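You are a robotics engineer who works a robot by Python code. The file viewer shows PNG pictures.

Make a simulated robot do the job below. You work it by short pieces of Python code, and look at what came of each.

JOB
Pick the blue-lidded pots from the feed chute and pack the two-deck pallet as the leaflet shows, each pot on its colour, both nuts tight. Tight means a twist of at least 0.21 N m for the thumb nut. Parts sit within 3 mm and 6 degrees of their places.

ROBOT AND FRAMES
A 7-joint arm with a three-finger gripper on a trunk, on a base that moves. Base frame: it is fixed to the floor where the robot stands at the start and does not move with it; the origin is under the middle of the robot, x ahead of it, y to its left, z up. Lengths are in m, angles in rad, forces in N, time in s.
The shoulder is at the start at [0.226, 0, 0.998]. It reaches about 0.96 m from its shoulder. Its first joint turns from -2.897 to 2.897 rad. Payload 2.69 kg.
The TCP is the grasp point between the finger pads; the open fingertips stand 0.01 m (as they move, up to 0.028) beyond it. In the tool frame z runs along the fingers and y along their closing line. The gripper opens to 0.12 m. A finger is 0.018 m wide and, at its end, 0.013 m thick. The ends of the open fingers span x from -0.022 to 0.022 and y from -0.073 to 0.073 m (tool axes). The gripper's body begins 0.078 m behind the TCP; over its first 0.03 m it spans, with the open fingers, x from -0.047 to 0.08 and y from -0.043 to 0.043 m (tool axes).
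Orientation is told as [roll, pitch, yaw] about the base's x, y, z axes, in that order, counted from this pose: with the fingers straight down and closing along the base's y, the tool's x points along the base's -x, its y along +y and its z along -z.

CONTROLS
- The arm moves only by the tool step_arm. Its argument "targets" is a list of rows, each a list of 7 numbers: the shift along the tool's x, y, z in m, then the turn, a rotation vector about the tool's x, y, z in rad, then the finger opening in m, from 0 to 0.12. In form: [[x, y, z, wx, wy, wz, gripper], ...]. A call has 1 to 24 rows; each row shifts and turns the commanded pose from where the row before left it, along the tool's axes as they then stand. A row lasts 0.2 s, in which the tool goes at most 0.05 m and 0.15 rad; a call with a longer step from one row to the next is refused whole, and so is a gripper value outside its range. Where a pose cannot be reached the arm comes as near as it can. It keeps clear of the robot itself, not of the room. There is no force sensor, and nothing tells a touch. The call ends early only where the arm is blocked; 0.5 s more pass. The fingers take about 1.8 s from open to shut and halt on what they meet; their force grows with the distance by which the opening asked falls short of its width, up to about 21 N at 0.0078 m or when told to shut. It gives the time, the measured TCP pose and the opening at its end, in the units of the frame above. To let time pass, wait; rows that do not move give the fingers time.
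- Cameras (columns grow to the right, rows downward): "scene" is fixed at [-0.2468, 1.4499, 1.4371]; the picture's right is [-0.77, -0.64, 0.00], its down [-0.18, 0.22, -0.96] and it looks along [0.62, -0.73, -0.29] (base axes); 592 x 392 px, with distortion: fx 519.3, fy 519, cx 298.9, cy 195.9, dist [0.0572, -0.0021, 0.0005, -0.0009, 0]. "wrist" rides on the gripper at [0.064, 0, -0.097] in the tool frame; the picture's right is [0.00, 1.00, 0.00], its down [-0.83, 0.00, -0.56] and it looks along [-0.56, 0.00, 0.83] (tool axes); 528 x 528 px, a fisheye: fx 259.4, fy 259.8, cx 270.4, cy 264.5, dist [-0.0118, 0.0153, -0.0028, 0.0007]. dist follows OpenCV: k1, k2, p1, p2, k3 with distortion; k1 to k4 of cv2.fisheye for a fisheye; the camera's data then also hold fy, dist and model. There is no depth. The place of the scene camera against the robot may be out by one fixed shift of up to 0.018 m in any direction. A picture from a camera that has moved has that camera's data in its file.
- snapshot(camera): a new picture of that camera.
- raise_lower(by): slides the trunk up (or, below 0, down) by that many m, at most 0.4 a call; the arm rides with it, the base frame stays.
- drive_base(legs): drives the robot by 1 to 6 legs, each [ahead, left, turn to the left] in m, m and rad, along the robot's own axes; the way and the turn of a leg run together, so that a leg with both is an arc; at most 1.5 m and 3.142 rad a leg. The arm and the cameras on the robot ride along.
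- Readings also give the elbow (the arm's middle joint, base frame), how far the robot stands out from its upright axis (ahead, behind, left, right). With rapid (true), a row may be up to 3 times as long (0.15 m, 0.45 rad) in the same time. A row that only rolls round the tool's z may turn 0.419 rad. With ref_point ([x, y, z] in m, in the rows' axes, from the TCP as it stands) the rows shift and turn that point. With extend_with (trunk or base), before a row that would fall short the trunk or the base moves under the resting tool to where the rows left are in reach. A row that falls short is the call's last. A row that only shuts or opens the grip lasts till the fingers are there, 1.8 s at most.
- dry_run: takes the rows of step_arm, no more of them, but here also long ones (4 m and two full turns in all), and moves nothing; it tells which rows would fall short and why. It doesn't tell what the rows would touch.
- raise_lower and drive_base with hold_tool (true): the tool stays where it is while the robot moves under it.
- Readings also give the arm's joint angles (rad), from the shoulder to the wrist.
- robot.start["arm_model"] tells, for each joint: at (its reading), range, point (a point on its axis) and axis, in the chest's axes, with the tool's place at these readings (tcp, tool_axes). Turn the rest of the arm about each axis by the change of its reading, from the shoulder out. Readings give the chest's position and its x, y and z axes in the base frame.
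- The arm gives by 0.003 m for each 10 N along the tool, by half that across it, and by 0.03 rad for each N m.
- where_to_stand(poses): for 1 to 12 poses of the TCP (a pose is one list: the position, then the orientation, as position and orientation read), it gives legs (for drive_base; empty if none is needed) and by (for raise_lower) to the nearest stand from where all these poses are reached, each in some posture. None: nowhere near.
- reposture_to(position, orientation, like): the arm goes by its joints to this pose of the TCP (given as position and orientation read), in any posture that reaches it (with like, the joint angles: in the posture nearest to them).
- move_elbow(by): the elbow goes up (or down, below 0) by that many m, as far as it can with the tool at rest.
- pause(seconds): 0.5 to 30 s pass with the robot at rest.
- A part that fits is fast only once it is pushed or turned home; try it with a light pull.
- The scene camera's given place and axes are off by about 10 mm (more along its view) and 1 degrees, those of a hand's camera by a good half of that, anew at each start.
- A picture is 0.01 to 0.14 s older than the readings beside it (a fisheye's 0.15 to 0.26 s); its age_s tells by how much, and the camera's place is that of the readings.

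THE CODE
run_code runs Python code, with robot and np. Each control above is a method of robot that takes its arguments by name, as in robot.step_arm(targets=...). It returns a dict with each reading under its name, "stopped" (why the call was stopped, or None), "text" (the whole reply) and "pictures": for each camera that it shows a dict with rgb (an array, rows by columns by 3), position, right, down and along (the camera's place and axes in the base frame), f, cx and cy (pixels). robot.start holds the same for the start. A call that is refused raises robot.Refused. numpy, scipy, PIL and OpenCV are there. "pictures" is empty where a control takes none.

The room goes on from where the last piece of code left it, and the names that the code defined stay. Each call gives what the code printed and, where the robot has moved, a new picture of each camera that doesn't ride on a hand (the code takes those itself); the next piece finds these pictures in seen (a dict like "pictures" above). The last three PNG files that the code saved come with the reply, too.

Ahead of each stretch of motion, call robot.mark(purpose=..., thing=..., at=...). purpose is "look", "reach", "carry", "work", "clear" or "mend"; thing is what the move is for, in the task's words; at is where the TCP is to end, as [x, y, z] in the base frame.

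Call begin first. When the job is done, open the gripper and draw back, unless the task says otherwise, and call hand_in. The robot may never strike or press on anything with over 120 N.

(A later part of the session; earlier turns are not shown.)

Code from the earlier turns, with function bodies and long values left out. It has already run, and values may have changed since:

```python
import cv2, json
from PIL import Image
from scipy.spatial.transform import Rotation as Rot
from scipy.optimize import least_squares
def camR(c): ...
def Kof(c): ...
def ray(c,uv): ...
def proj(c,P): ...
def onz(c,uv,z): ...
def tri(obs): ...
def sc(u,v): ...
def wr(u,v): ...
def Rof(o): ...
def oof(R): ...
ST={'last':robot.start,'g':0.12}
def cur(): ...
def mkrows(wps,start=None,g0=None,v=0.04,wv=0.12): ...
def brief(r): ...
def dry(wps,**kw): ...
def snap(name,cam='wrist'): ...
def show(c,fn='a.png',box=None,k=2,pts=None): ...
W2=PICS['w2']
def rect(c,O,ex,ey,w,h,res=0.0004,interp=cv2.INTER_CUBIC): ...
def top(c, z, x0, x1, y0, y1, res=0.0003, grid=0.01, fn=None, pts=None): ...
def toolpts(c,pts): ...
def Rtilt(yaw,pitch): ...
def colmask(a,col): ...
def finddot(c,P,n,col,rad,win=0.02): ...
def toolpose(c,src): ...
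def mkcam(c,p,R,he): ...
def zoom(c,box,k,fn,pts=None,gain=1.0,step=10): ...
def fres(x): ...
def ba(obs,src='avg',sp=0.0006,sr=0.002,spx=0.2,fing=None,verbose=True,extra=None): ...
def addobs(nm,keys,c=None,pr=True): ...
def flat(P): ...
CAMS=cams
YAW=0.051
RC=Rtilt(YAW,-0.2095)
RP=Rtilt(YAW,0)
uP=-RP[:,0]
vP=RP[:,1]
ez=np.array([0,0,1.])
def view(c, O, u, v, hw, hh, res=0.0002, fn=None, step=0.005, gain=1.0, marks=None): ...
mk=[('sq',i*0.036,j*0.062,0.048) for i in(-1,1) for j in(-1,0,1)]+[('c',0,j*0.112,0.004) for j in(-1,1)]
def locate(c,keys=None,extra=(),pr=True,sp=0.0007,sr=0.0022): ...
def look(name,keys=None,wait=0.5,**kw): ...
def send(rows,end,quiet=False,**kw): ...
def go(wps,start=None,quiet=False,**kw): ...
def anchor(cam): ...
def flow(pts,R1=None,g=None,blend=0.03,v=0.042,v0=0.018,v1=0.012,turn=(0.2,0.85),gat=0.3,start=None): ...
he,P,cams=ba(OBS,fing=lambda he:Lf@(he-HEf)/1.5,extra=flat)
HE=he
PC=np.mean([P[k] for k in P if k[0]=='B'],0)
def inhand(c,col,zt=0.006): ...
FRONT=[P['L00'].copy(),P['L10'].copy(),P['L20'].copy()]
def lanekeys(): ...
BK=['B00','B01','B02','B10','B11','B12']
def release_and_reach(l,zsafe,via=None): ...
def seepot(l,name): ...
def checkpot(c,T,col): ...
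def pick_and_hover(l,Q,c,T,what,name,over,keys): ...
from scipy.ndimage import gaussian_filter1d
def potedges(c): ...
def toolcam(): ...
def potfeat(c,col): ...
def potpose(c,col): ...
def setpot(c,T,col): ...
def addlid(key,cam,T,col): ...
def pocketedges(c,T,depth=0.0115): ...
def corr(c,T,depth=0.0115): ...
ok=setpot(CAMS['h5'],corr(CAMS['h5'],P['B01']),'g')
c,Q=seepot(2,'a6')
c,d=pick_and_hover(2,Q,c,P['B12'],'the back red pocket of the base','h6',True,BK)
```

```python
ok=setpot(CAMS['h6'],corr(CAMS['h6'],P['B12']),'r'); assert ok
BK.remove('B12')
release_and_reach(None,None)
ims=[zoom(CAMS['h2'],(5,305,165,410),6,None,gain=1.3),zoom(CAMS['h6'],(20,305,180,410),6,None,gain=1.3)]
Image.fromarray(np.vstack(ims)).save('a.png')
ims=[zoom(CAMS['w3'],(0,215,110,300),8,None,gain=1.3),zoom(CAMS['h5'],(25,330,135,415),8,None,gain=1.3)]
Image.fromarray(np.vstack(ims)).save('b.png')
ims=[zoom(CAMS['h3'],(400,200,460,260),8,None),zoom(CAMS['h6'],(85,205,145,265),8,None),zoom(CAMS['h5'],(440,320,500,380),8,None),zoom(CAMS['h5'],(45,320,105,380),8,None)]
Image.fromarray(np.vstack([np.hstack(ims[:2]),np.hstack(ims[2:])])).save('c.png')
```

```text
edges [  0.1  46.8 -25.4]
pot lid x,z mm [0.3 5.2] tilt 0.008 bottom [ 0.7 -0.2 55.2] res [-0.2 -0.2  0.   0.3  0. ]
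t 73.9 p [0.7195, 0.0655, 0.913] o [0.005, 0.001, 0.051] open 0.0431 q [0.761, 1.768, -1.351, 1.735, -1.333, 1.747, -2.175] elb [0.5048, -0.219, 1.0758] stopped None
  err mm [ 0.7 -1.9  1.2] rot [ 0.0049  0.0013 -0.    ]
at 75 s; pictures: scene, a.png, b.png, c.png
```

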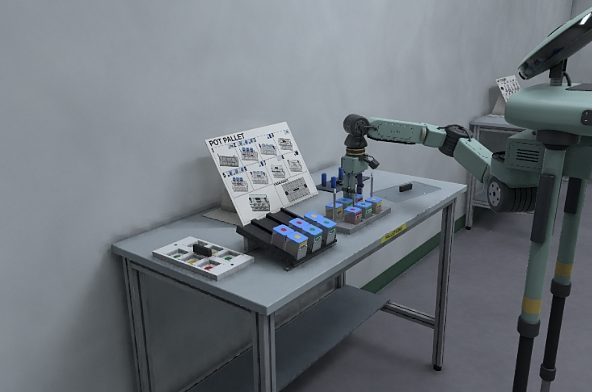

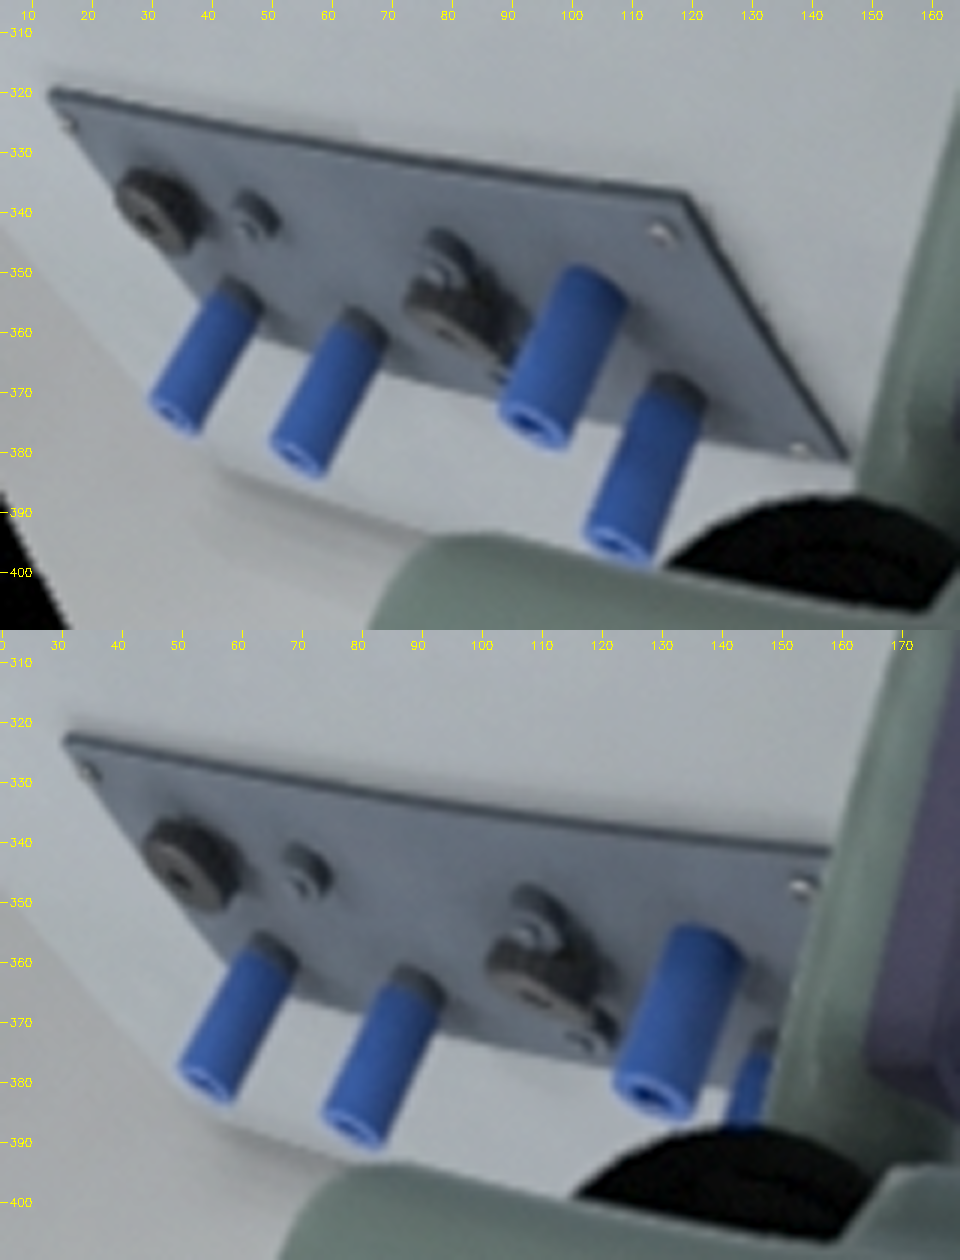

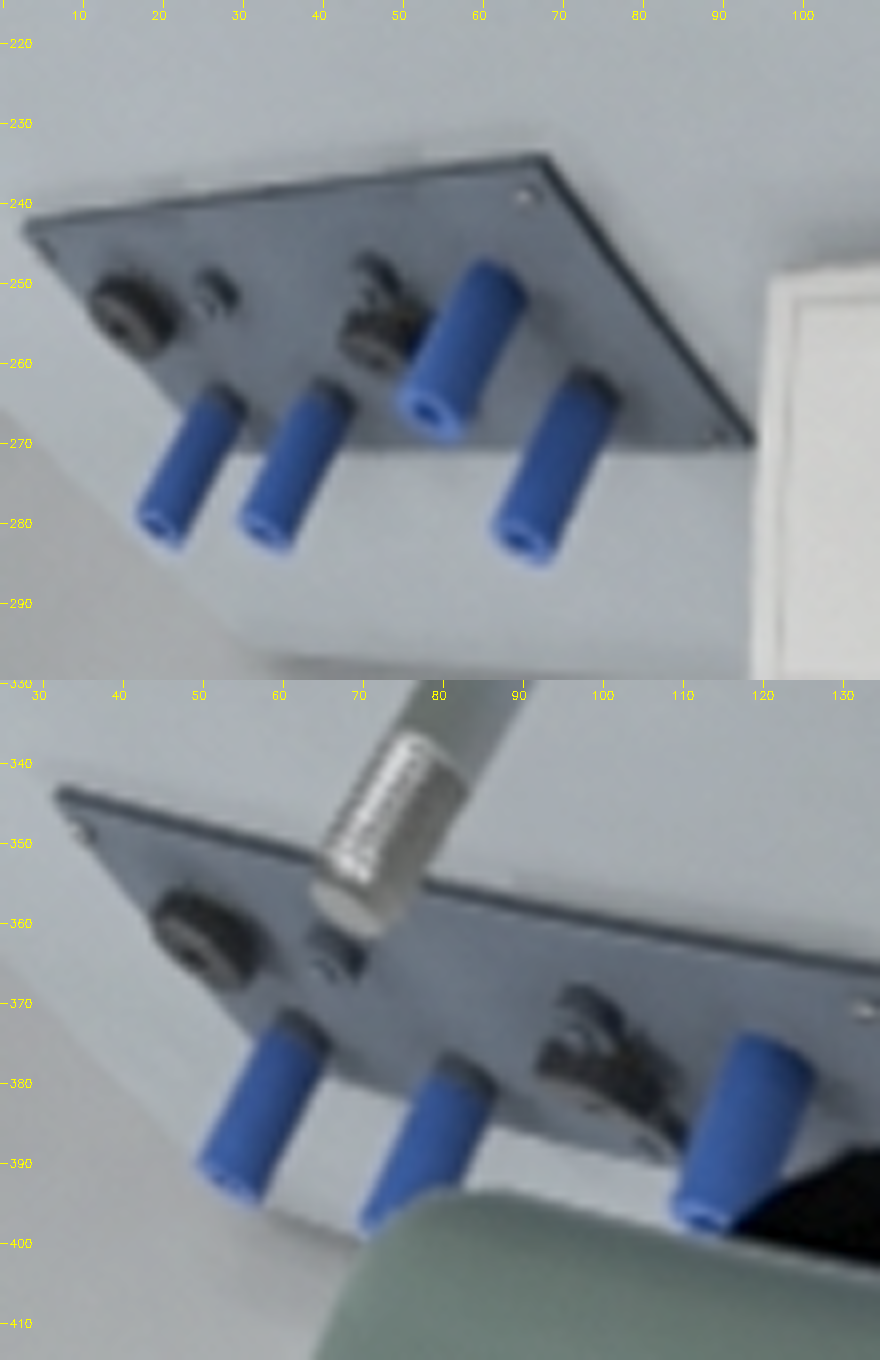

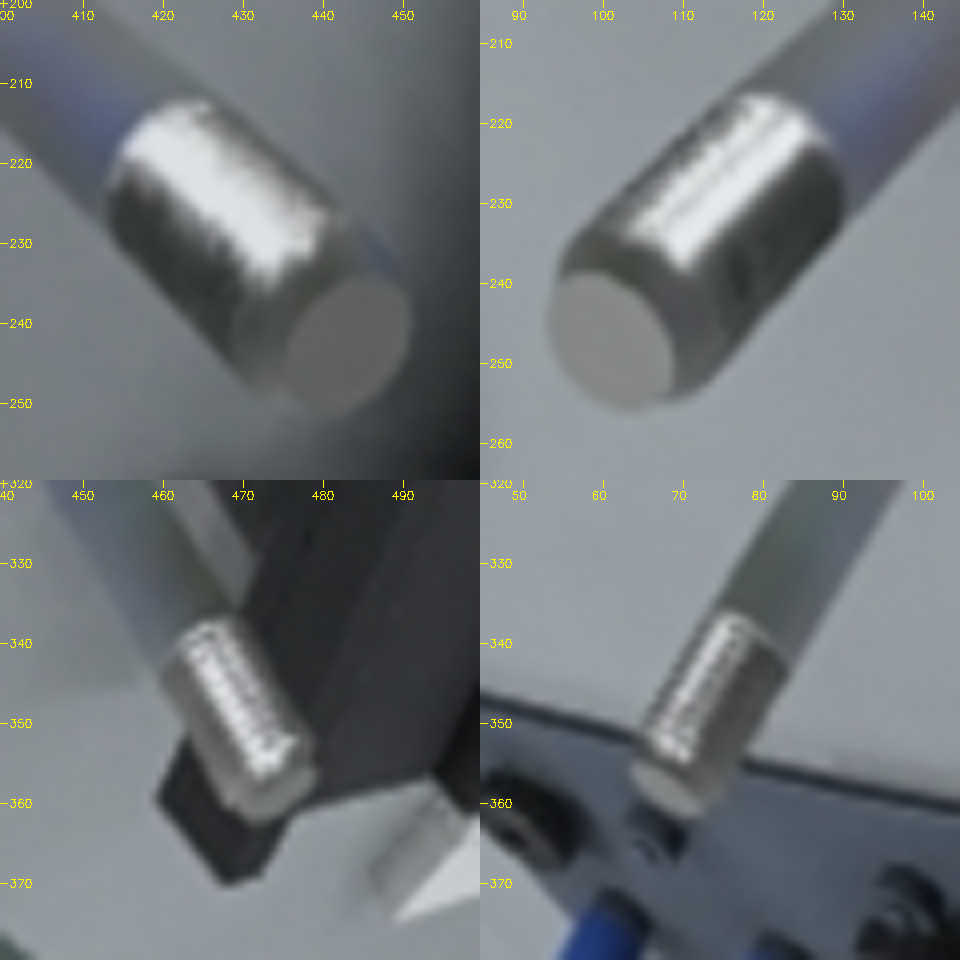

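```python
def zp(box,k,X,Y,dx=0,dy=0): return (box[0]+(X-dx+.5)/k-.5,box[1]+(Y-dy+.5)/k-.5)
A=lambda X,Y:(CAMS['h2'],zp((5,305),6,X,Y)); B_=lambda X,Y:(CAMS['h6'],zp((20,305),6,X,Y,0,630))
C_=lambda X,Y:(CAMS['w3'],zp((0,215),8,X,Y)); D_=lambda X,Y:(CAMS['h5'],zp((25,330),8,X,Y,0,680))
w2c=mkcam(W2,*toolpose(W2,'avg'),HE); E_=lambda X,Y:(w2c,zp((0,100),9,X,Y))
IT={}
for k,o in {'S1':[A(533,423),B_(653,1099),C_(428,412),D_(706,1218)],'S2':[A(618,545),C_(521,539)],'S3':[A(297,460),B_(354,1129),C_(264,530)],'S4':[A(174,416),B_(204,1084),C_(158,528),D_(226,1184)],
 'N1':[A(448,334),B_(537,995),C_(373,348),D_(590,1102)],'N2':[A(147,218),B_(181,876),C_(120,327),D_(190,953)],'screw':[A(660,236),B_(802,888),C_(525,197),D_(863,1011)],'corner':[A(50,95),B_(63,741),C_(24,229),D_(56,797)]}.items():
    IT[k],e=tri(o); print(k,IT[k],np.array(e).ravel())
print(tri([A(533,423),E_(341,549)]),tri([A(618,545),E_(507,738)]))
r0,e=tri([(CAMS['h3'],zp((400,200),8,349,346)),(CAMS['h5'],zp((440,320),8,278,793,0,480)),(CAMS['w3'],wr(313,229))]); print(r0,e,(r0-PC)@np.c_[uP,vP])
r1,e=tri([(CAMS['h6'],zp((85,205),8,611,342,480)),(CAMS['h5'],zp((45,320),8,668,792,480,480))]); print(r1,e,(r1-PC)@np.c_[uP,vP])
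for k in ('S1','S2','S3','S4','N1','N2'):
    print(k,robot.where_to_stand(poses=[[*IT[k],0,0,0],[*(IT[k]+ez*0.08),0,0,0]])['text'])
print(robot.where_to_stand(poses=[[*IT['S1'],0,0,0],[*IT['S2'],0,0,0],[*IT['S3'],0,0,0],[*IT['S4'],0,0,0],[*IT['N2'],0,0,0],[*(r0+ez*0.08),0,0,0],[*(r1+ez*0.08),0,0,0]])['text'])
```

```text
S1 [ 0.938  -0.1055  0.8948] [-0.1  0.1 -0.5 -0.5  0.1 -0.1  0.3  0.4]
S2 [ 0.9795 -0.0982  0.9028] [-0.1  0.1  0.1 -0.1]
S3 [ 0.9848 -0.2161  0.9031] [ 0.2 -0.2 -0.2  0.2 -0.  -0. ]
S4 [ 0.9886 -0.2772  0.9029] [-0.1  0.3 -0.   0.2  0.  -0.1  0.1 -0.3]
N1 [ 0.9416 -0.1465  0.8734] [-0.1 -0.5  0.1  0.2 -0.1  0.2  0.1  0. ]
N2 [ 0.939  -0.2752  0.8668] [ 0.1  0.5 -0.5  0.2  0.  -0.3  0.2 -0.2]
screw [ 0.9054 -0.0698  0.8566] [ 0.1 -0.4 -0.   0.6 -0.1  0.  -0.  -0.2]
corner [ 0.9139 -0.322   0.8502] [-0.   0.3  0.1  0.3 -0.  -0.2 -0.  -0.3]
(array([ 0.9468, -0.1127,  0.8906]), [array([-0.2,  0.1]), array([ 0.2, -0.2])]) (array([ 0.9896, -0.1051,  0.8988]), [array([-0.2,  0.1]), array([ 0.2, -0.2])])
[0.6737 0.2393 0.9816] [array([ 1.1, -1.6]), array([-0.5,  0.3]), array([0. , 0.5])] [-0.      0.1123]
[0.6838 0.0173 0.982 ] [array([-0.2, -0.1]), array([0.1, 0. ])] [-0.0013 -0.1099]
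S1 legs: [[0.225, 0.0, 0.0]]
by: 0.0
S2 legs: [[0.225, -0.075, 0.0]]
by: 0.0
S3 legs: [[0.225, -0.15, 0.0]]
by: 0.0
S4 legs: [[0.3, -0.075, 0.0]]
by: 0.0
N1 legs: [[0.225, 0.0, 0.0]]
by: 0.0
N2 legs: [[0.225, -0.075, 0.0]]
by: 0.0
legs: [[0.225, -0.15, 0.0]]
by: 0.0
at 75 s; pictures: scene
```

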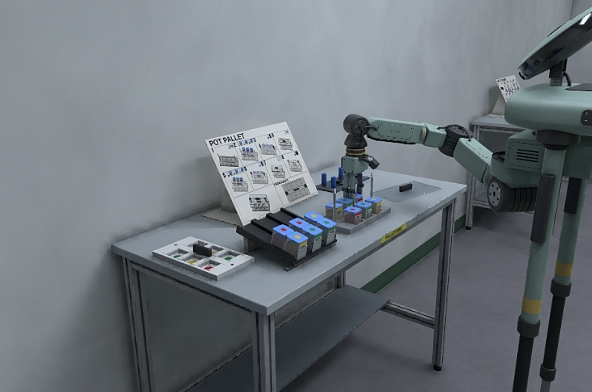

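```python
am=robot.start['arm_model']; AX=np.array(am['axis']); AP=np.array(am['point']); Q0=np.array(am['at']); RNG=np.array(am['range'])
def fk(q):
    R=np.eye(3); t=np.zeros(3); pts=[]
    for i in range(7):
        pts.append(R@AP[i]+t)
        Ri=Rot.from_rotvec(AX[i]/np.linalg.norm(AX[i])*(q[i]-Q0[i])).as_matrix(); t=R@(AP[i]-Ri@AP[i])+t; R=R@Ri
    return R@np.array(am['tcp'])+t,R@np.array(am['tool_axes']).T,np.array(pts)
r=ST['last']; print(fk(r['joint angles'])[0]+r['chest position'],r['position'])
def ik(p,R,base,q0=None,cz=0.999):
    ch=np.array([base[0]+0.1255*np.cos(base[2]),base[1]+0.1255*np.sin(base[2]),cz]); Rb=Rot.from_rotvec([0,0,base[2]]).as_matrix()
    pl=Rb.T@(np.array(p)-ch); Rl=Rb.T@R; q0=np.array([0.6,1.85,-1.35,1.7,-1.3,1.72,-1.5]) if q0 is None else q0
    def f(q):
        a,b,_=fk(q); return np.r_[(a-pl)*100,Rot.from_matrix(b@Rl.T).as_rotvec()*30,0.1*(q[1]-1.85),0.2*max(0,q[5]-1.85)]
    s=least_squares(f,q0,bounds=(RNG[:,0],RNG[:,1])); return s.x,np.linalg.norm(s.fun[:6])
ZT=0.848
print('edge',onz(CAMS['h5'],[wr(540,94),wr(100,185),wr(1000,190)],ZT),onz(CAMS['a5'],[wr(966,230)],ZT))
print('feet',onz(CAMS['w0'],[wr(440,48),wr(448,150),wr(320,167)],0.02))
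print('deck handle',tri([(CAMS['w0'],wr(783,725)),(CAMS['a2'],wr(857,630)),(CAMS['w3'],wr(966,440))]))
print('deck corner',tri([(CAMS['a3'],wr(921,518)),(CAMS['w4c'],wr(971,518)),(CAMS['a5'],wr(850,512))]))
print('cover handle',tri([(CAMS['w1'],wr(35,385)),(CAMS['h4'],wr(20,522)),(CAMS['w0'],wr(103,642))]))
print('cover hole',tri([(CAMS['h6'],wr(122,413)),(CAMS['h4'],wr(167,537)),(CAMS['h2'],wr(54,431))]))
Rm=Rtilt(YAW-np.pi/2,0)
tests={'S2':([.98,-.098,.96],RP),'S4':([.989,-.277,.96],RP),'N2':([.939,-.275,.87],RP),'rodL hi':([.674,.239,1.06],RP),'rodR hi':([.685,.016,1.06],RP),'rodR lo':([.685,.016,.915],RP),'B02':([.647,.064,.96],RP),'B01':([.644,.125,.96],RP),'B01hi':([.62,.2,1.05],RP),'L0':([.597,.377,.93],RC),'deck':([.8,.64,.89],RP),'deckhi':([.8,.64,1.0],RP),'deckpl':([.68,.127,1.05],Rm),'deckpl lo':([.68,.127,.95],Rm),'cover':([.73,-.27,.88],Rm)}
for base in ([0.2,0.1,0],[0.18,0.09,0]):
    print(base)
    for k,(p_,R_) in tests.items(): q_,e=ik(p_,R_,base); print('  ',k,np.round(q_,2),round(e,3))
```

```text
[0.7179 0.0672 0.9121] [0.7196, 0.0657, 0.913]
edge [[ 0.53    0.1191  0.848 ]
 [ 0.5377 -0.0709  0.848 ]
 [ 0.5163  0.3216  0.848 ]] [[0.5013 0.716  0.848 ]]
feet [[-0.1372  0.1347  0.02  ]
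 [ 0.1136  0.1495  0.02  ]
 [ 0.1125 -0.1468  0.02  ]]
deck handle (array([0.8298, 0.6621, 0.8627]), [array([ 0.5, -0.5]), array([0.1, 2.1]), array([-1. , -1.4])])
deck corner (array([0.6856, 0.7072, 0.8622]), [array([0.9, 1.1]), array([-0.5, -1.9]), array([-0.4,  1.2])])
cover handle (array([ 0.7001, -0.2436,  0.8704]), [array([0.6, 0.2]), array([-0.9, -0.7]), array([0. , 0.1])])
cover hole (array([ 0.7194, -0.1323,  0.8518]), [array([0.2, 0.6]), array([-0.3,  0.3]), array([ 0.1, -0.8])])
[0.2, 0.1, 0]
   S2 [ 1.01  1.85 -1.4   1.27 -1.35  1.81 -2.88] 0.0
   S4 [ 1.14  1.75 -1.32  1.16 -1.57  1.81 -3.  ] 7.248
   N2 [ 1.27  1.66 -1.41  1.35 -1.57  1.72 -3.  ] 4.812
   rodL hi [ 0.74  1.97 -0.85  2.13 -0.81  1.88 -1.52] 0.0
   rodR hi [ 1.58  1.97 -0.82  2.16 -0.79  1.88 -2.33] 0.0
   rodR lo [ 1.63  1.85 -1.12  2.45 -1.05  1.63 -2.3 ] 0.0
   B02 [ 1.54  1.85 -0.89  2.49 -0.86  1.72 -2.09] 0.0
   B01 [ 1.27  1.85 -0.88  2.5  -0.85  1.72 -1.81] 0.0
   B01hi [ 0.87  1.94 -0.71  2.29 -0.69  1.87 -1.45] 0.0
   L0 [ 0.12  1.85 -1.14  2.35 -1.24  1.79 -0.9 ] 0.0
   deck [-0.47  1.85 -1.69  0.98 -1.27  1.63 -1.75] 0.0
   deckhi [-0.58  1.92 -1.51  0.72 -1.38  1.87 -1.85] 0.0
   deckpl [ 1.18  1.95 -0.8   2.22 -0.77  1.87 -0.3 ] 0.0
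   deckpl lo [ 1.22  1.85 -0.99  2.43 -0.95  1.71 -0.29] 0.0
   cover [ 1.83  1.85 -1.48  1.84 -1.28  1.58 -1.6 ] 0.0
[0.18, 0.09, 0]
   S2 [ 0.94  1.85 -1.42  1.19 -1.36  1.81 -2.89] 0.0
   S4 [ 1.09  1.76 -1.33  1.11 -1.57  1.79 -3.  ] 7.385
   N2 [ 1.22  1.67 -1.42  1.3  -1.57  1.71 -3.  ] 4.754
   rodL hi [ 0.71  1.98 -0.9   2.08 -0.85  1.88 -1.56] 0.0
   rodR hi [ 1.5   1.98 -0.86  2.12 -0.82  1.88 -2.3 ] 0.0
   rodR lo [ 1.55  1.85 -1.15  2.4  -1.08  1.63 -2.27] 0.0
   B02 [ 1.45  1.85 -0.94  2.44 -0.9   1.73 -2.05] 0.0
   B01 [ 1.2   1.85 -0.93  2.45 -0.9   1.72 -1.8 ] 0.0
   B01hi [ 0.84  1.94 -0.76  2.25 -0.74  1.87 -1.49] 0.0
   L0 [ 0.13  1.85 -1.17  2.31 -1.27  1.78 -0.96] 0.0
   deck [-0.54  1.85 -1.75  0.82 -1.24  1.63 -1.85] 0.0
   deckhi [-0.7   1.93 -1.61  0.46 -1.37  1.87 -2.  ] 0.0
   deckpl [ 1.12  1.95 -0.84  2.17 -0.82  1.88 -0.3 ] 0.0
   deckpl lo [ 1.16  1.85 -1.03  2.38 -0.99  1.71 -0.28] 0.0
   cover [ 1.78  1.85 -1.49  1.82 -1.28  1.58 -1.57] 0.0
at 75 s; pictures: none, as the robot has not moved
```

```python
p,R=ST['cmd']; RS1=Rtilt(-0.15,0)
robot.mark(purpose='reach',thing='first blue spacer',at=[0.938,-0.1055,0.904])
wp=flow([[p[0],p[1],1.035],[0.73,-0.04,1.035],[0.745,-0.235,1.0]],RS1,g=0.032,blend=0.03,turn=(0.3,0.95),gat=0.3)
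go(wp)
c=look('s0',BK); show(c)
```

```text
t 77.7 p [0.7443, -0.2368, 0.9994] o [0.005, -0.002, -0.157] open 0.0322 q [1.108, 1.868, -1.302, 1.288, -1.342, 1.899, -2.726] elb [0.4086, -0.2904, 1.1085] stopped None
  err mm [-0.7 -1.8 -0.6] rot [ 0.0046 -0.0027 -0.007 ]
at 78 s; pictures: scene, a.png
```

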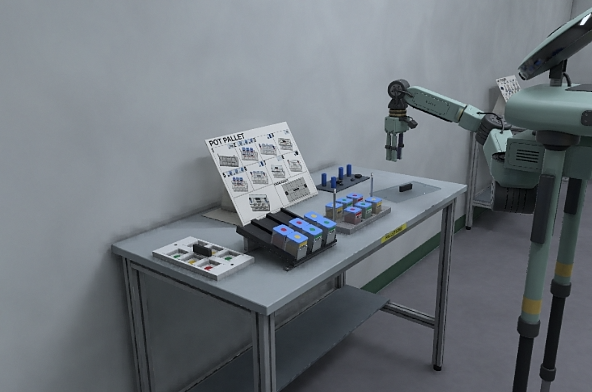

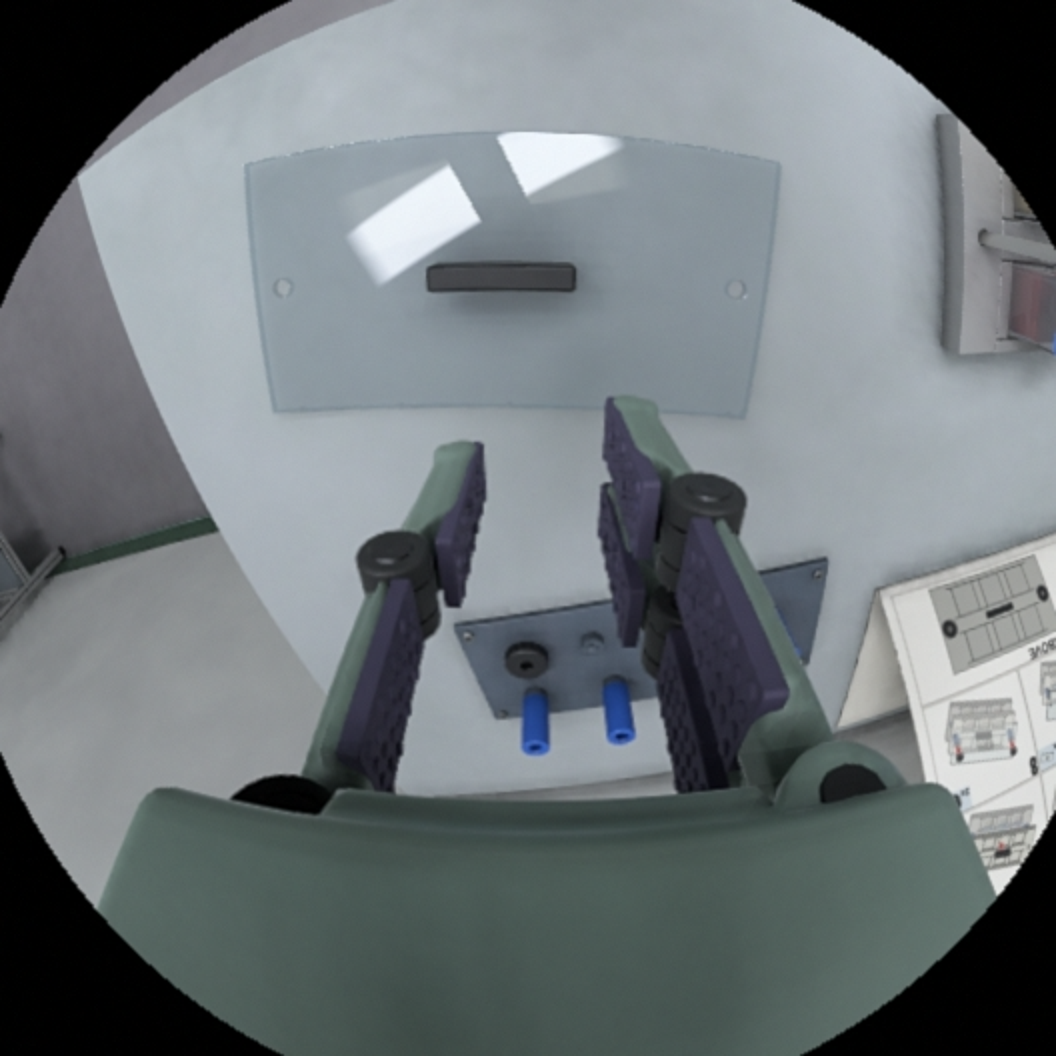

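```python
r=robot.drive_base(legs=[[0.18,0.13,0]]); ST['last']=r; print(r['text'])
c=look('s1',[]); show(c,pts=proj(c,[IT[k] for k in IT]))
```

```text
clock: 80.1
position: [0.9257, -0.106, 1.001]
orientation: [0.004, 0.001, -0.153]
opening: 0.0322
joint angles: [1.105, 1.871, -1.304, 1.285, -1.342, 1.902, -2.728]
elbow: [0.5882, -0.1594, 1.1106]
trunk travel left (down, up): [-0.573, 0.04]
robot x, y, heading: [0.1814, 0.1301, 0.0]
stands out: [0.794, 0.306, 0.306, 0.357]
chest position: [0.3076, 0.1296, 0.9958]
chest axes: [[1.0, 0.0004, -0.0002], [-0.0004, 1.0, -0.0001], [0.0002, 0.0001, 1.0]]
at 81 s; pictures: scene, a.png
```

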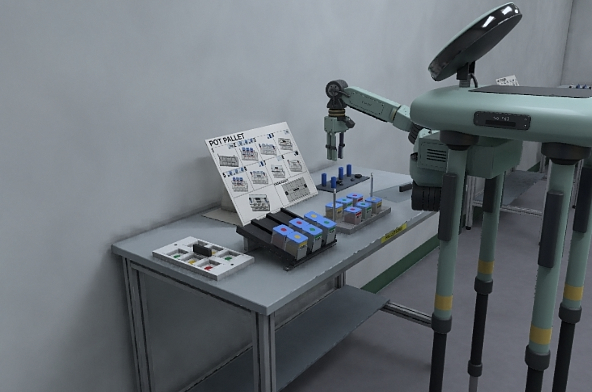

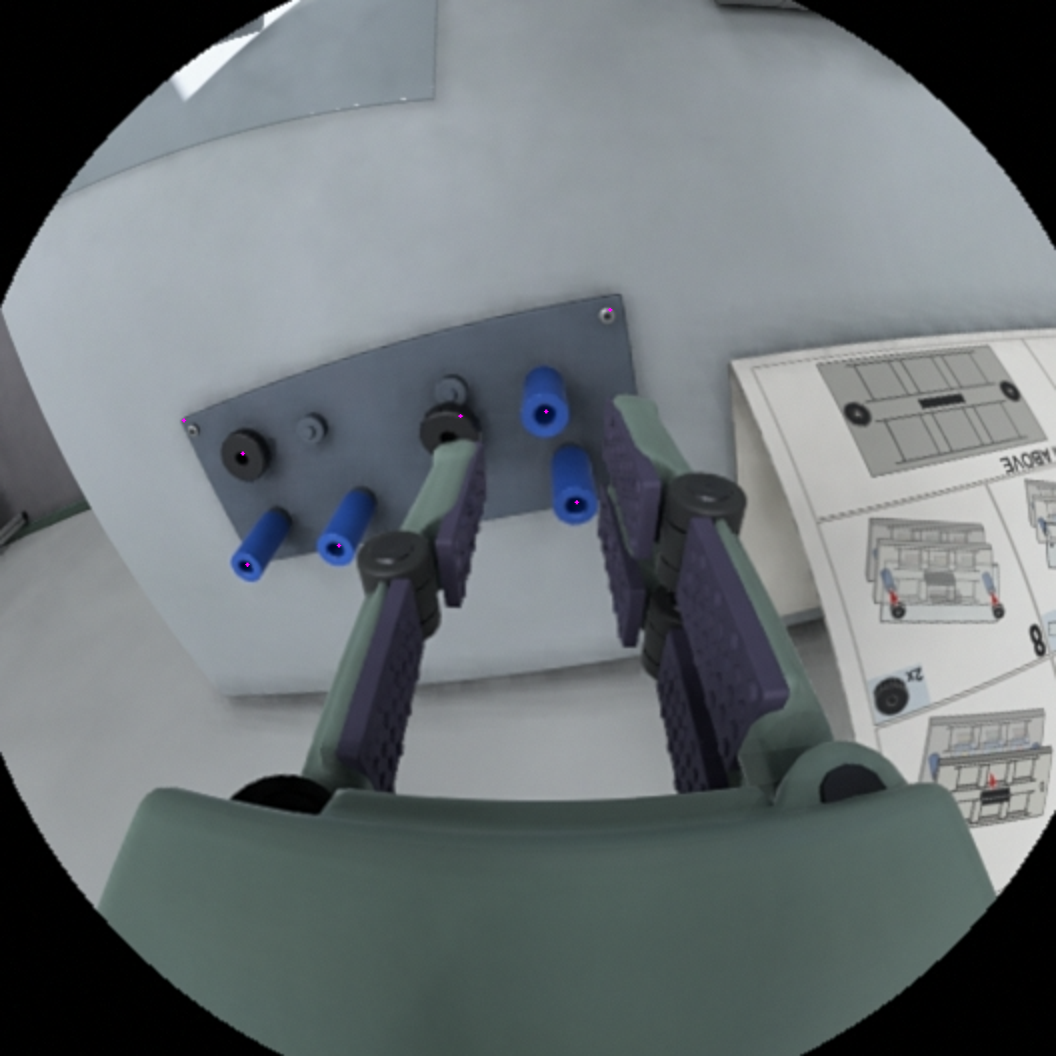

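```python
def holefit(c,Pp,rad=0.0045,win=0.0085,dark=True):
    res=0.0001; a=rect(c,Pp-[win,win,0],[0,1,0],[1,0,0],2*win,2*win,res).astype(float)[...,2]
    n=int(rad/res*1.55); yy,xx=np.mgrid[-n:n+1,-n:n+1]; rr=np.hypot(xx,yy)*res
    k=np.where(rr<rad*0.95,-1.,0); k/=-k.sum(); k2=((rr>rad*1.1)&(rr<rad*1.5)).astype(float); k=k+k2/k2.sum()
    s=cv2.filter2D(a,-1,k); m=int(win/res*0.5); s[:m]=s[-m:]=-1e9; s[:,:m]=s[:,-m:]=-1e9
    i,j=np.unravel_index(np.argmax(s),s.shape); Q=Pp+[i*res-win,j*res-win,0]
    return Q,proj(c,Q)[0]
s1=CAMS['s1']; s0=CAMS['s0']
for k,o in {'S1':[A(533,423),B_(653,1099),C_(428,412)],'S2':[A(618,545),C_(521,539)],'S3':[A(297,460),B_(354,1129),C_(264,530),(s0,wr(622,736))],'S4':[A(174,416),B_(204,1084),C_(158,528),(s0,wr(536,747))]}.items():
    Q,uv=holefit(s1,IT[k]); IT[k],e=tri(o+[(s1,uv)]); print(k,Q,IT[k],np.array(e).ravel())
IT['N1'],e=tri([A(448,334),B_(537,995),(s1,wr(449,437))]); print(IT['N1'],e)
IT['N2'],e=tri([A(147,218),B_(181,876),(s1,wr(243,457)),(s0,wr(527,665))]); print(IT['N2'],e)
Q,_=holefit(s1,IT['S1'])
anchor(s1)
go(flow([Q+ez*0.06,Q+ez*0.04],RS1,blend=0.01,v=0.03))
c=look('s2',[]); Q,_=holefit(c,Q); print(Q); show(c,'a.png')
view(c,Q,np.array([1.,0,0]),np.array([0,1.,0]),0.02,0.02,0.00005,fn='b.png',marks=[('c',0,0,0.0045),('c',0,0,0.009)])
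```

```text
S1 [ 0.9394 -0.1064  0.8948] [ 0.9393 -0.1063  0.8944] [ 0.   0.3 -0.5 -0.3  0.3  0.1  0.2 -0.3]
S2 [ 0.9809 -0.0989  0.9028] [ 0.9808 -0.099   0.9024] [-0.1  0.1  0.2  0.1 -0.2 -0.4]
S3 [ 0.9867 -0.2189  0.9031] [ 0.9872 -0.2188  0.9023] [ 0.1 -0.1 -0.5  0.2  0.1  0.3 -0.2 -0.5  0.6 -0.1]
S4 [ 0.9897 -0.2792  0.9029] [ 0.9901 -0.2791  0.9022] [-0.1  0.2 -0.2  0.1  0.1 -0.  -0.2 -0.3  0.5 -0.1]
[ 0.9537 -0.156   0.867 ] [array([ 0.5, -0.1]), array([-0.4,  0.3]), array([-0.2, -0.3])]
[ 0.9413 -0.2772  0.8655] [array([0.5, 0.6]), array([-0.2,  0.3]), array([-0.4, -0.3]), array([-0.3, -0.8])]
t 81.9 p [0.9402, -0.1065, 0.933] o [0.004, 0.001, -0.153] open 0.0322 q [1.108, 1.78, -1.368, 1.344, -1.405, 1.812, -2.712] elb [0.592, -0.1693, 1.0775] stopped None
  err mm [ 0.7 -0.  -1.4] rot [ 0.0041  0.0004 -0.003 ]
[ 0.9394 -0.1076  0.8944]
at 82 s; pictures: scene, a.png, b.png
```

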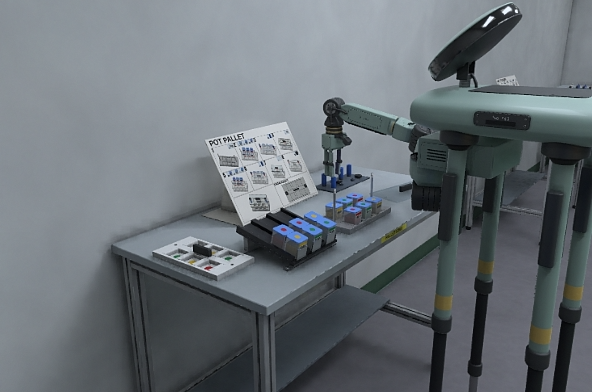

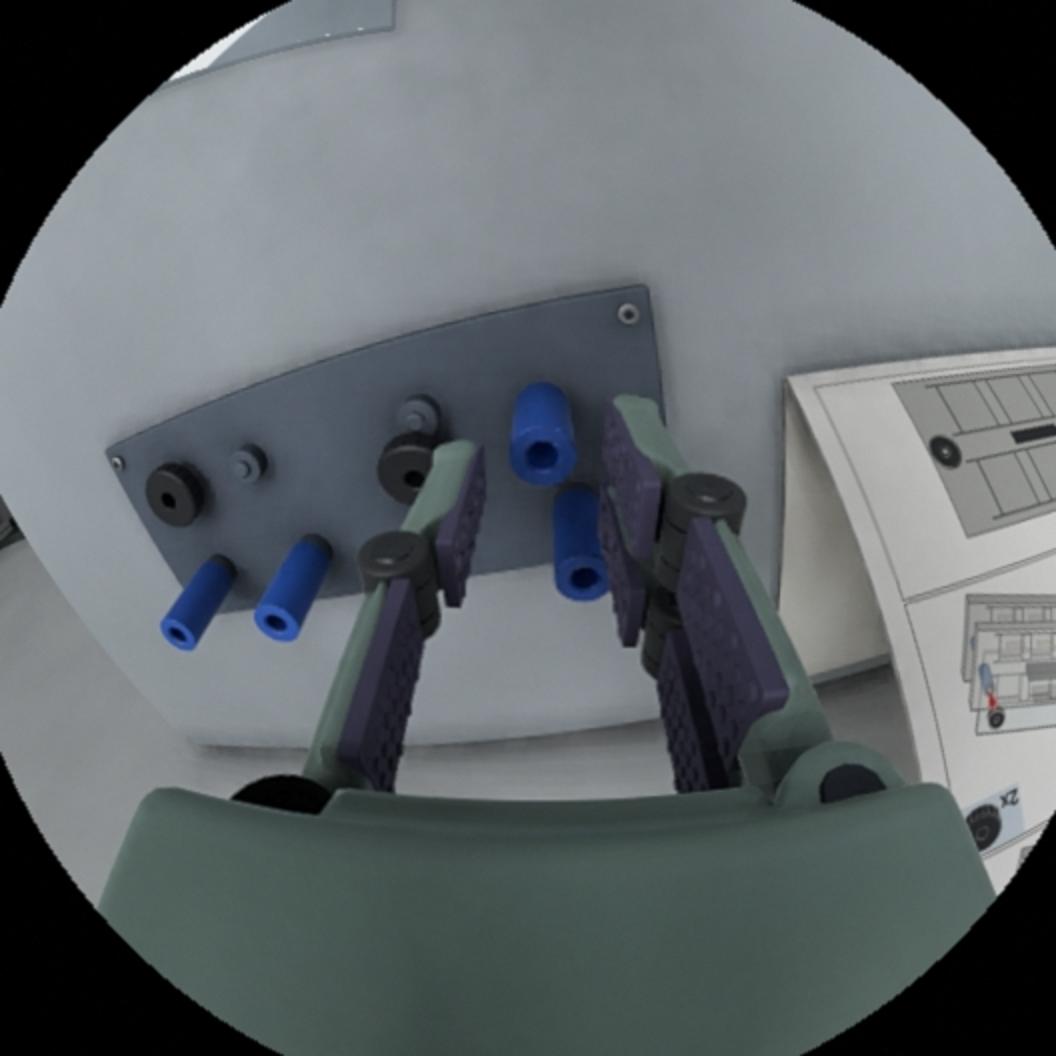

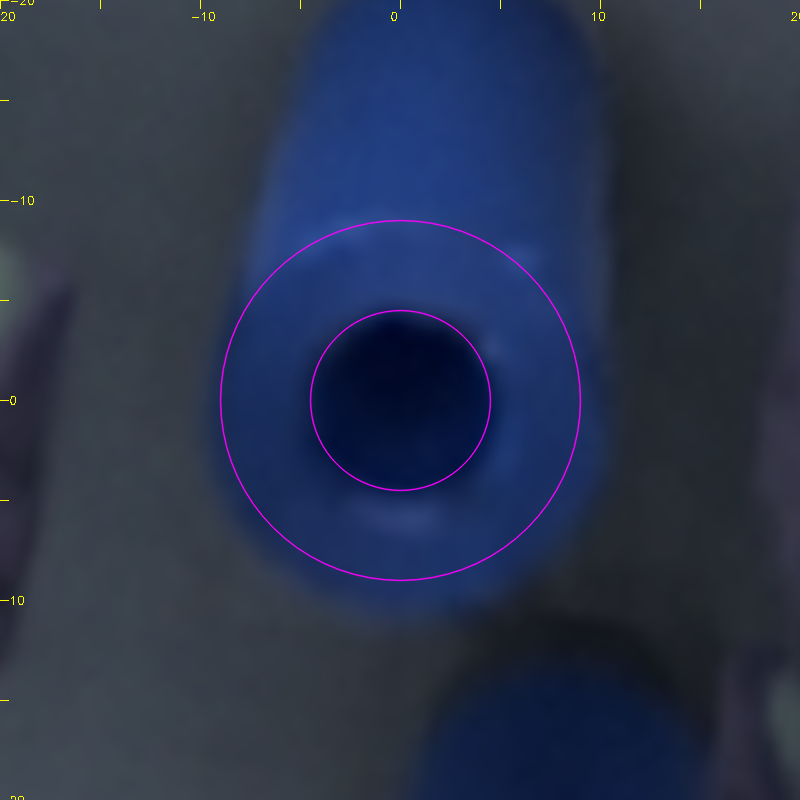

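```python
anchor(CAMS['s2']); G=Q+[0.0005,0.0003,0.007]
go([dict(p=G+ez*0.016,R=RS1),dict(p=G+ez*0.005),dict(p=G)],quiet=True)
r=go([dict(g=0.012)]); assert 0.016<r['opening']<0.021
RODS=[np.r_[(PC+vP*0.1115)[:2],0.982],np.r_[(PC-vP*0.111)[:2],0.982]]
H=RODS[0]+ez*(0.049+0.010)
robot.mark(purpose='carry',thing='blue spacer onto the left rod',at=[H[0],H[1],0.918])
go(flow([G+ez*0.075,[0.84,0.02,1.05],H+ez*0.022,H],RP,blend=[0.04,0.05,0.018],v0=0.012,turn=(0.2,0.85)))
BK=['T00','T10','T11','T02']
c=look('r1',BK); show(c,pts=proj(c,RODS))
```

```text
t 84.5 p [0.94, -0.1074, 0.9029] o [-0.005, -0.006, -0.156] open 0.0197 q [1.124, 1.74, -1.4, 1.389, -1.44, 1.766, -2.695] elb [0.5907, -0.1742, 1.0612] stopped None
  err mm [ 0.1 -0.1  1.5] rot [-0.0059 -0.0052 -0.006 ]
t 88.0 p [0.6742, 0.2398, 1.0417] o [-0.007, 0.001, 0.046] open 0.0197 q [0.93, 2.047, -0.911, 2.157, -0.801, 1.778, -1.714] elb [0.6145, -0.1027, 1.1814] stopped None
  err mm [0.4 1.3 0.7] rot [-0.007   0.0007 -0.005 ]
locate ['T00', 'T10', 'T11', 'T02'] d [-0.1  0.6 -0.2  1.7  0.1 -0.1] rms 0.51 tcp [0.6741 0.2413 1.041 ] [-0.0063 -0.0012  0.0479]
at 88 s; pictures: scene, a.png
```

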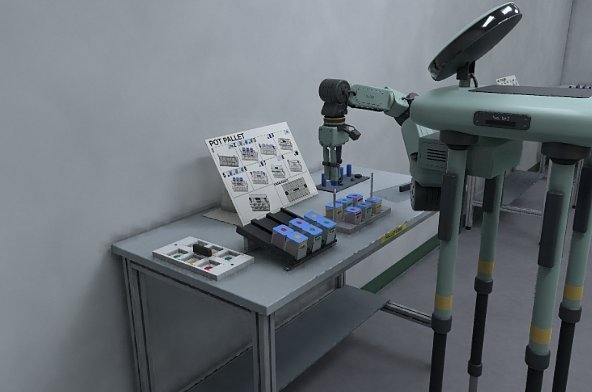

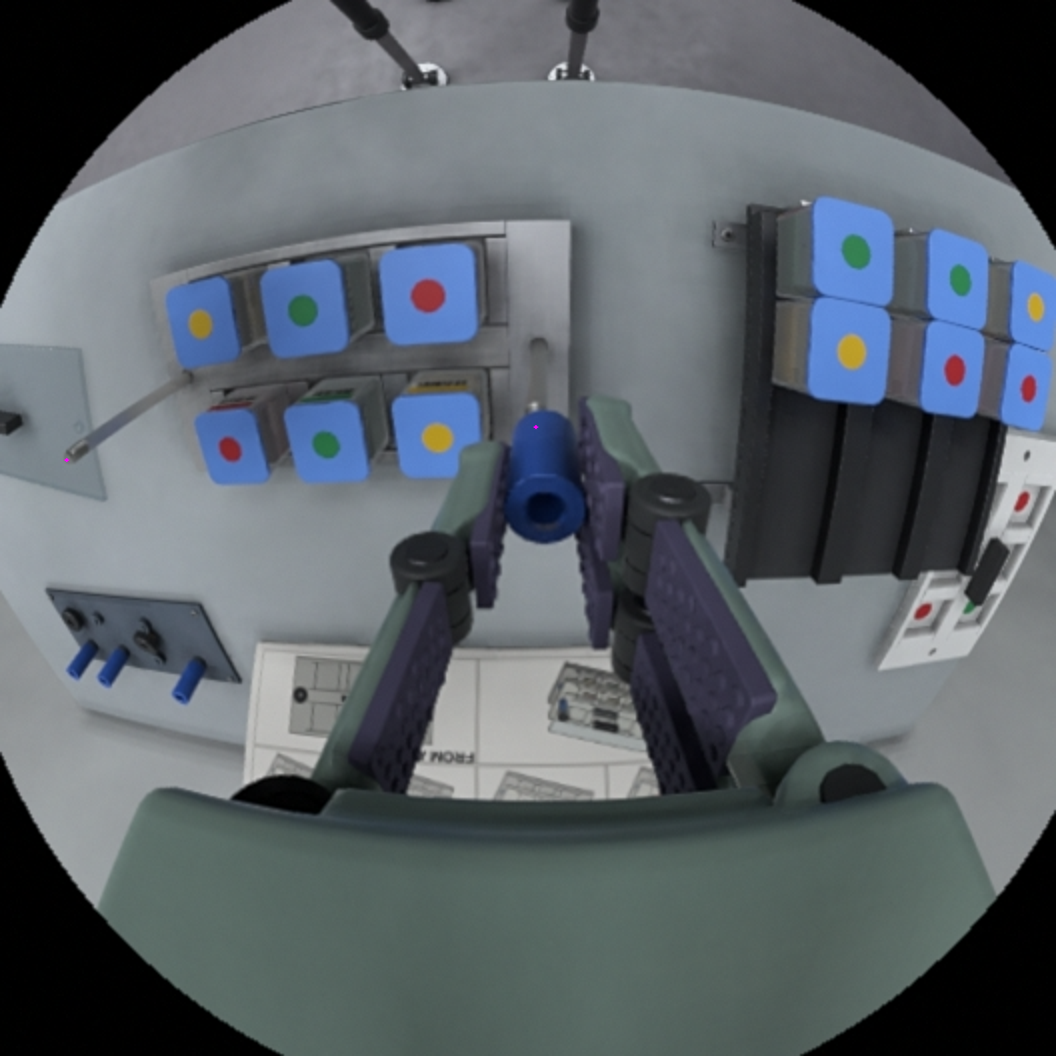

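```python
def circ(Pc,r,n=40,R=np.eye(3)):
    t=np.linspace(0,2*np.pi,n,endpoint=False); return Pc+np.c_[r*np.cos(t),r*np.sin(t),0*t]@R.T
c=CAMS['r1']; tc=toolcam()
pts=np.vstack([proj(tc,circ(np.array([0,0,0.008]),0.010)),proj(tc,circ(np.array([0,0,0.008]),0.0046)),proj(tc,circ(np.array([0,0,0.050]),0.010))])
a=zoom(c,(235,160,305,280),9,None,gain=1.5); b=zoom(c,(235,160,305,280),9,None,pts=np.vstack([pts,proj(c,circ(RODS[0]-ez*0.113,0.004,16)),proj(c,circ(RODS[0]-ez*0.015,0.004,16))]),gain=1.5)
Image.fromarray(np.hstack([a,b])).save('a.png')
ims=[]
for n,i in (('h3',0),('h5',0),('w3',0),('h2',0),('h6',1),('h5',1),('h2',1),('h1',1)):
    ims.append(np.vstack([view(CAMS[n],RODS[i],uP,vP,0.009,0.009,0.0001,marks=[('c',0,0,0.003)],gain=1.2),view(CAMS[n],RODS[i]-ez*0.113,uP,vP,0.009,0.009,0.0001,marks=[('c',0,0,0.004)],gain=1.2)]))
Image.fromarray(np.hstack(ims)).save('b.png')
```

```text
at 88 s; pictures: a.png, b.png
```

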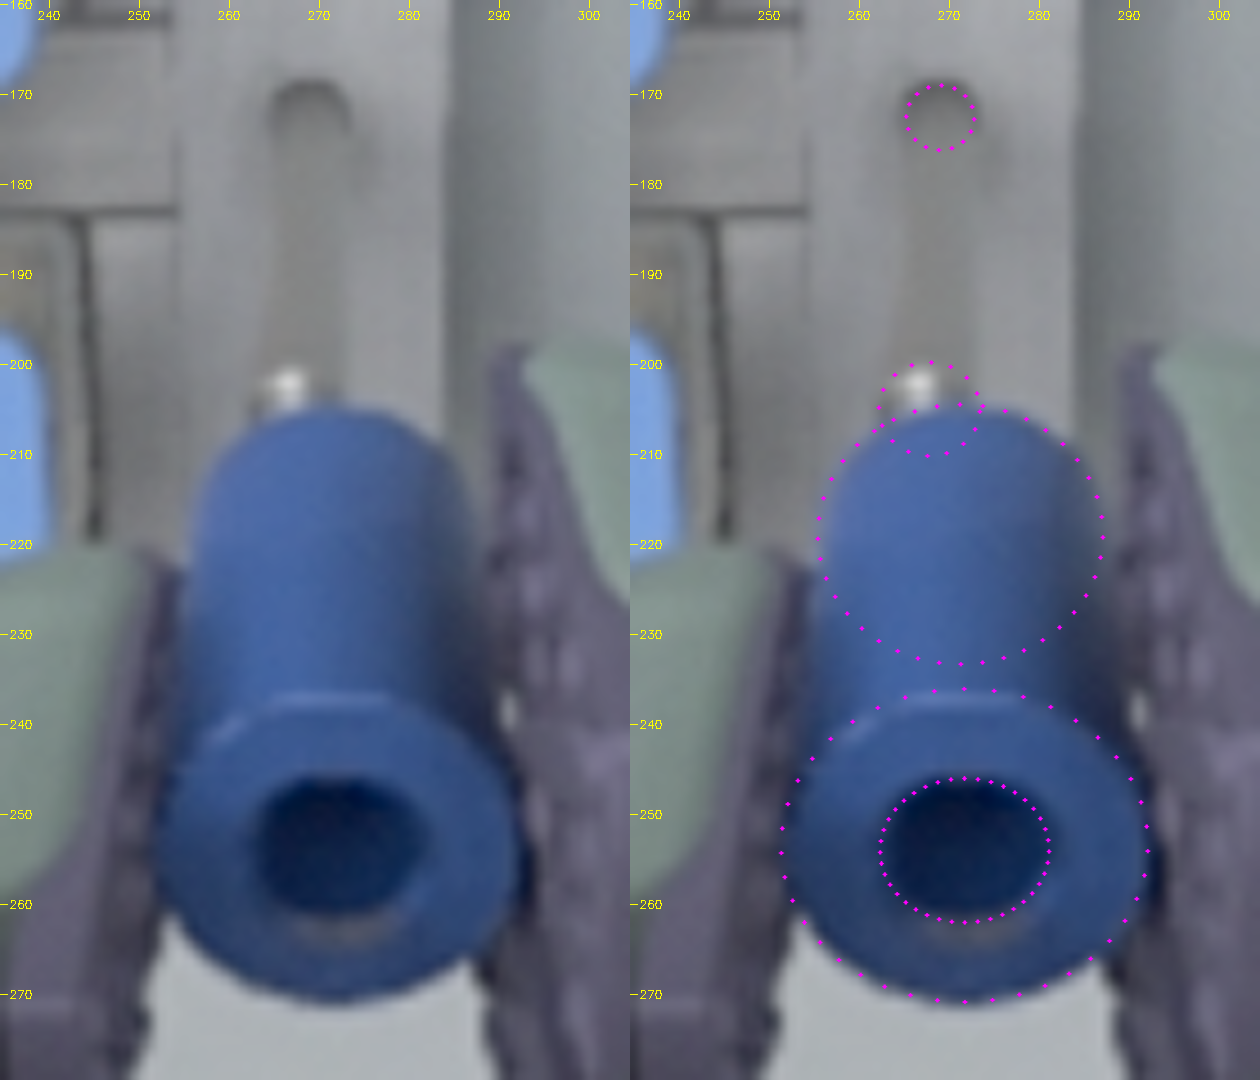

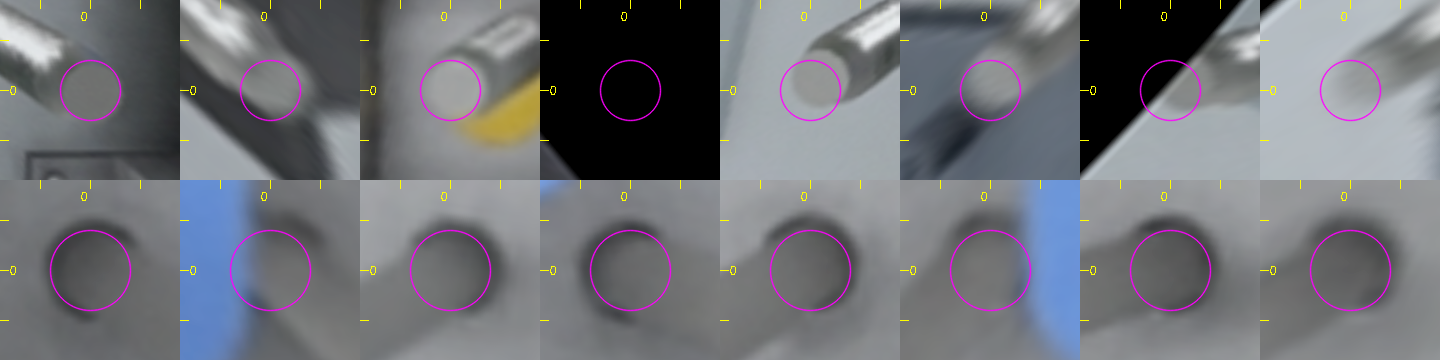

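```python
def thread(c,rod,R,zb,zfloor,off=(0,0)):
    anchor(c); xy=rod[:2]-(R@np.array([off[0],off[1],0]))[:2]; z0=rod[2]+zb
    r=go([dict(p=[*xy,z0+0.005],R=R),dict(p=[*xy,z0+0.001]),dict(p=[*xy,z0-0.004]),dict(p=[*xy,z0-0.010])])
    if r['position'][2]-(z0-0.010)>0.004: print('resists'); return False
    r=go(flow([[*xy,zfloor+zb-0.0008]],v=0.03,v0=0.014,v1=0.006))
    return r['position'][2]-(zfloor+zb)<0.003
ok=thread(CAMS['r1'],RODS[0]-vP*0.0002,RP,0.050,0.869); print(ok)
c=look('r2',BK); show(c)
```

```text
t 89.6 p [0.6747, 0.2364, 1.0218] o [0.0, 0.003, 0.054] open 0.0197 q [0.939, 2.012, -0.937, 2.201, -0.831, 1.754, -1.716] elb [0.6181, -0.1094, 1.1718] stopped None
  err mm [ 0.9 -1.9 -0.2] rot [-0.0002  0.003   0.003 ]
t 91.1 p [0.6739, 0.2374, 0.9171] o [0.001, 0.001, 0.054] open 0.0192 q [0.942, 1.913, -1.152, 2.396, -1.035, 1.583, -1.665] elb [0.6304, -0.12, 1.1295] stopped None
  err mm [ 0.1 -0.9 -1.1] rot [0.0009 0.0011 0.003 ]
True
locate ['T00', 'T11', 'T02'] d [-0.1 -0.9 -0.2  1.4 -0.1  0.3] rms 0.45 tcp [0.6742 0.237  0.917 ] [0.0028 0.0014 0.0563]
at 92 s; pictures: scene, a.png
```

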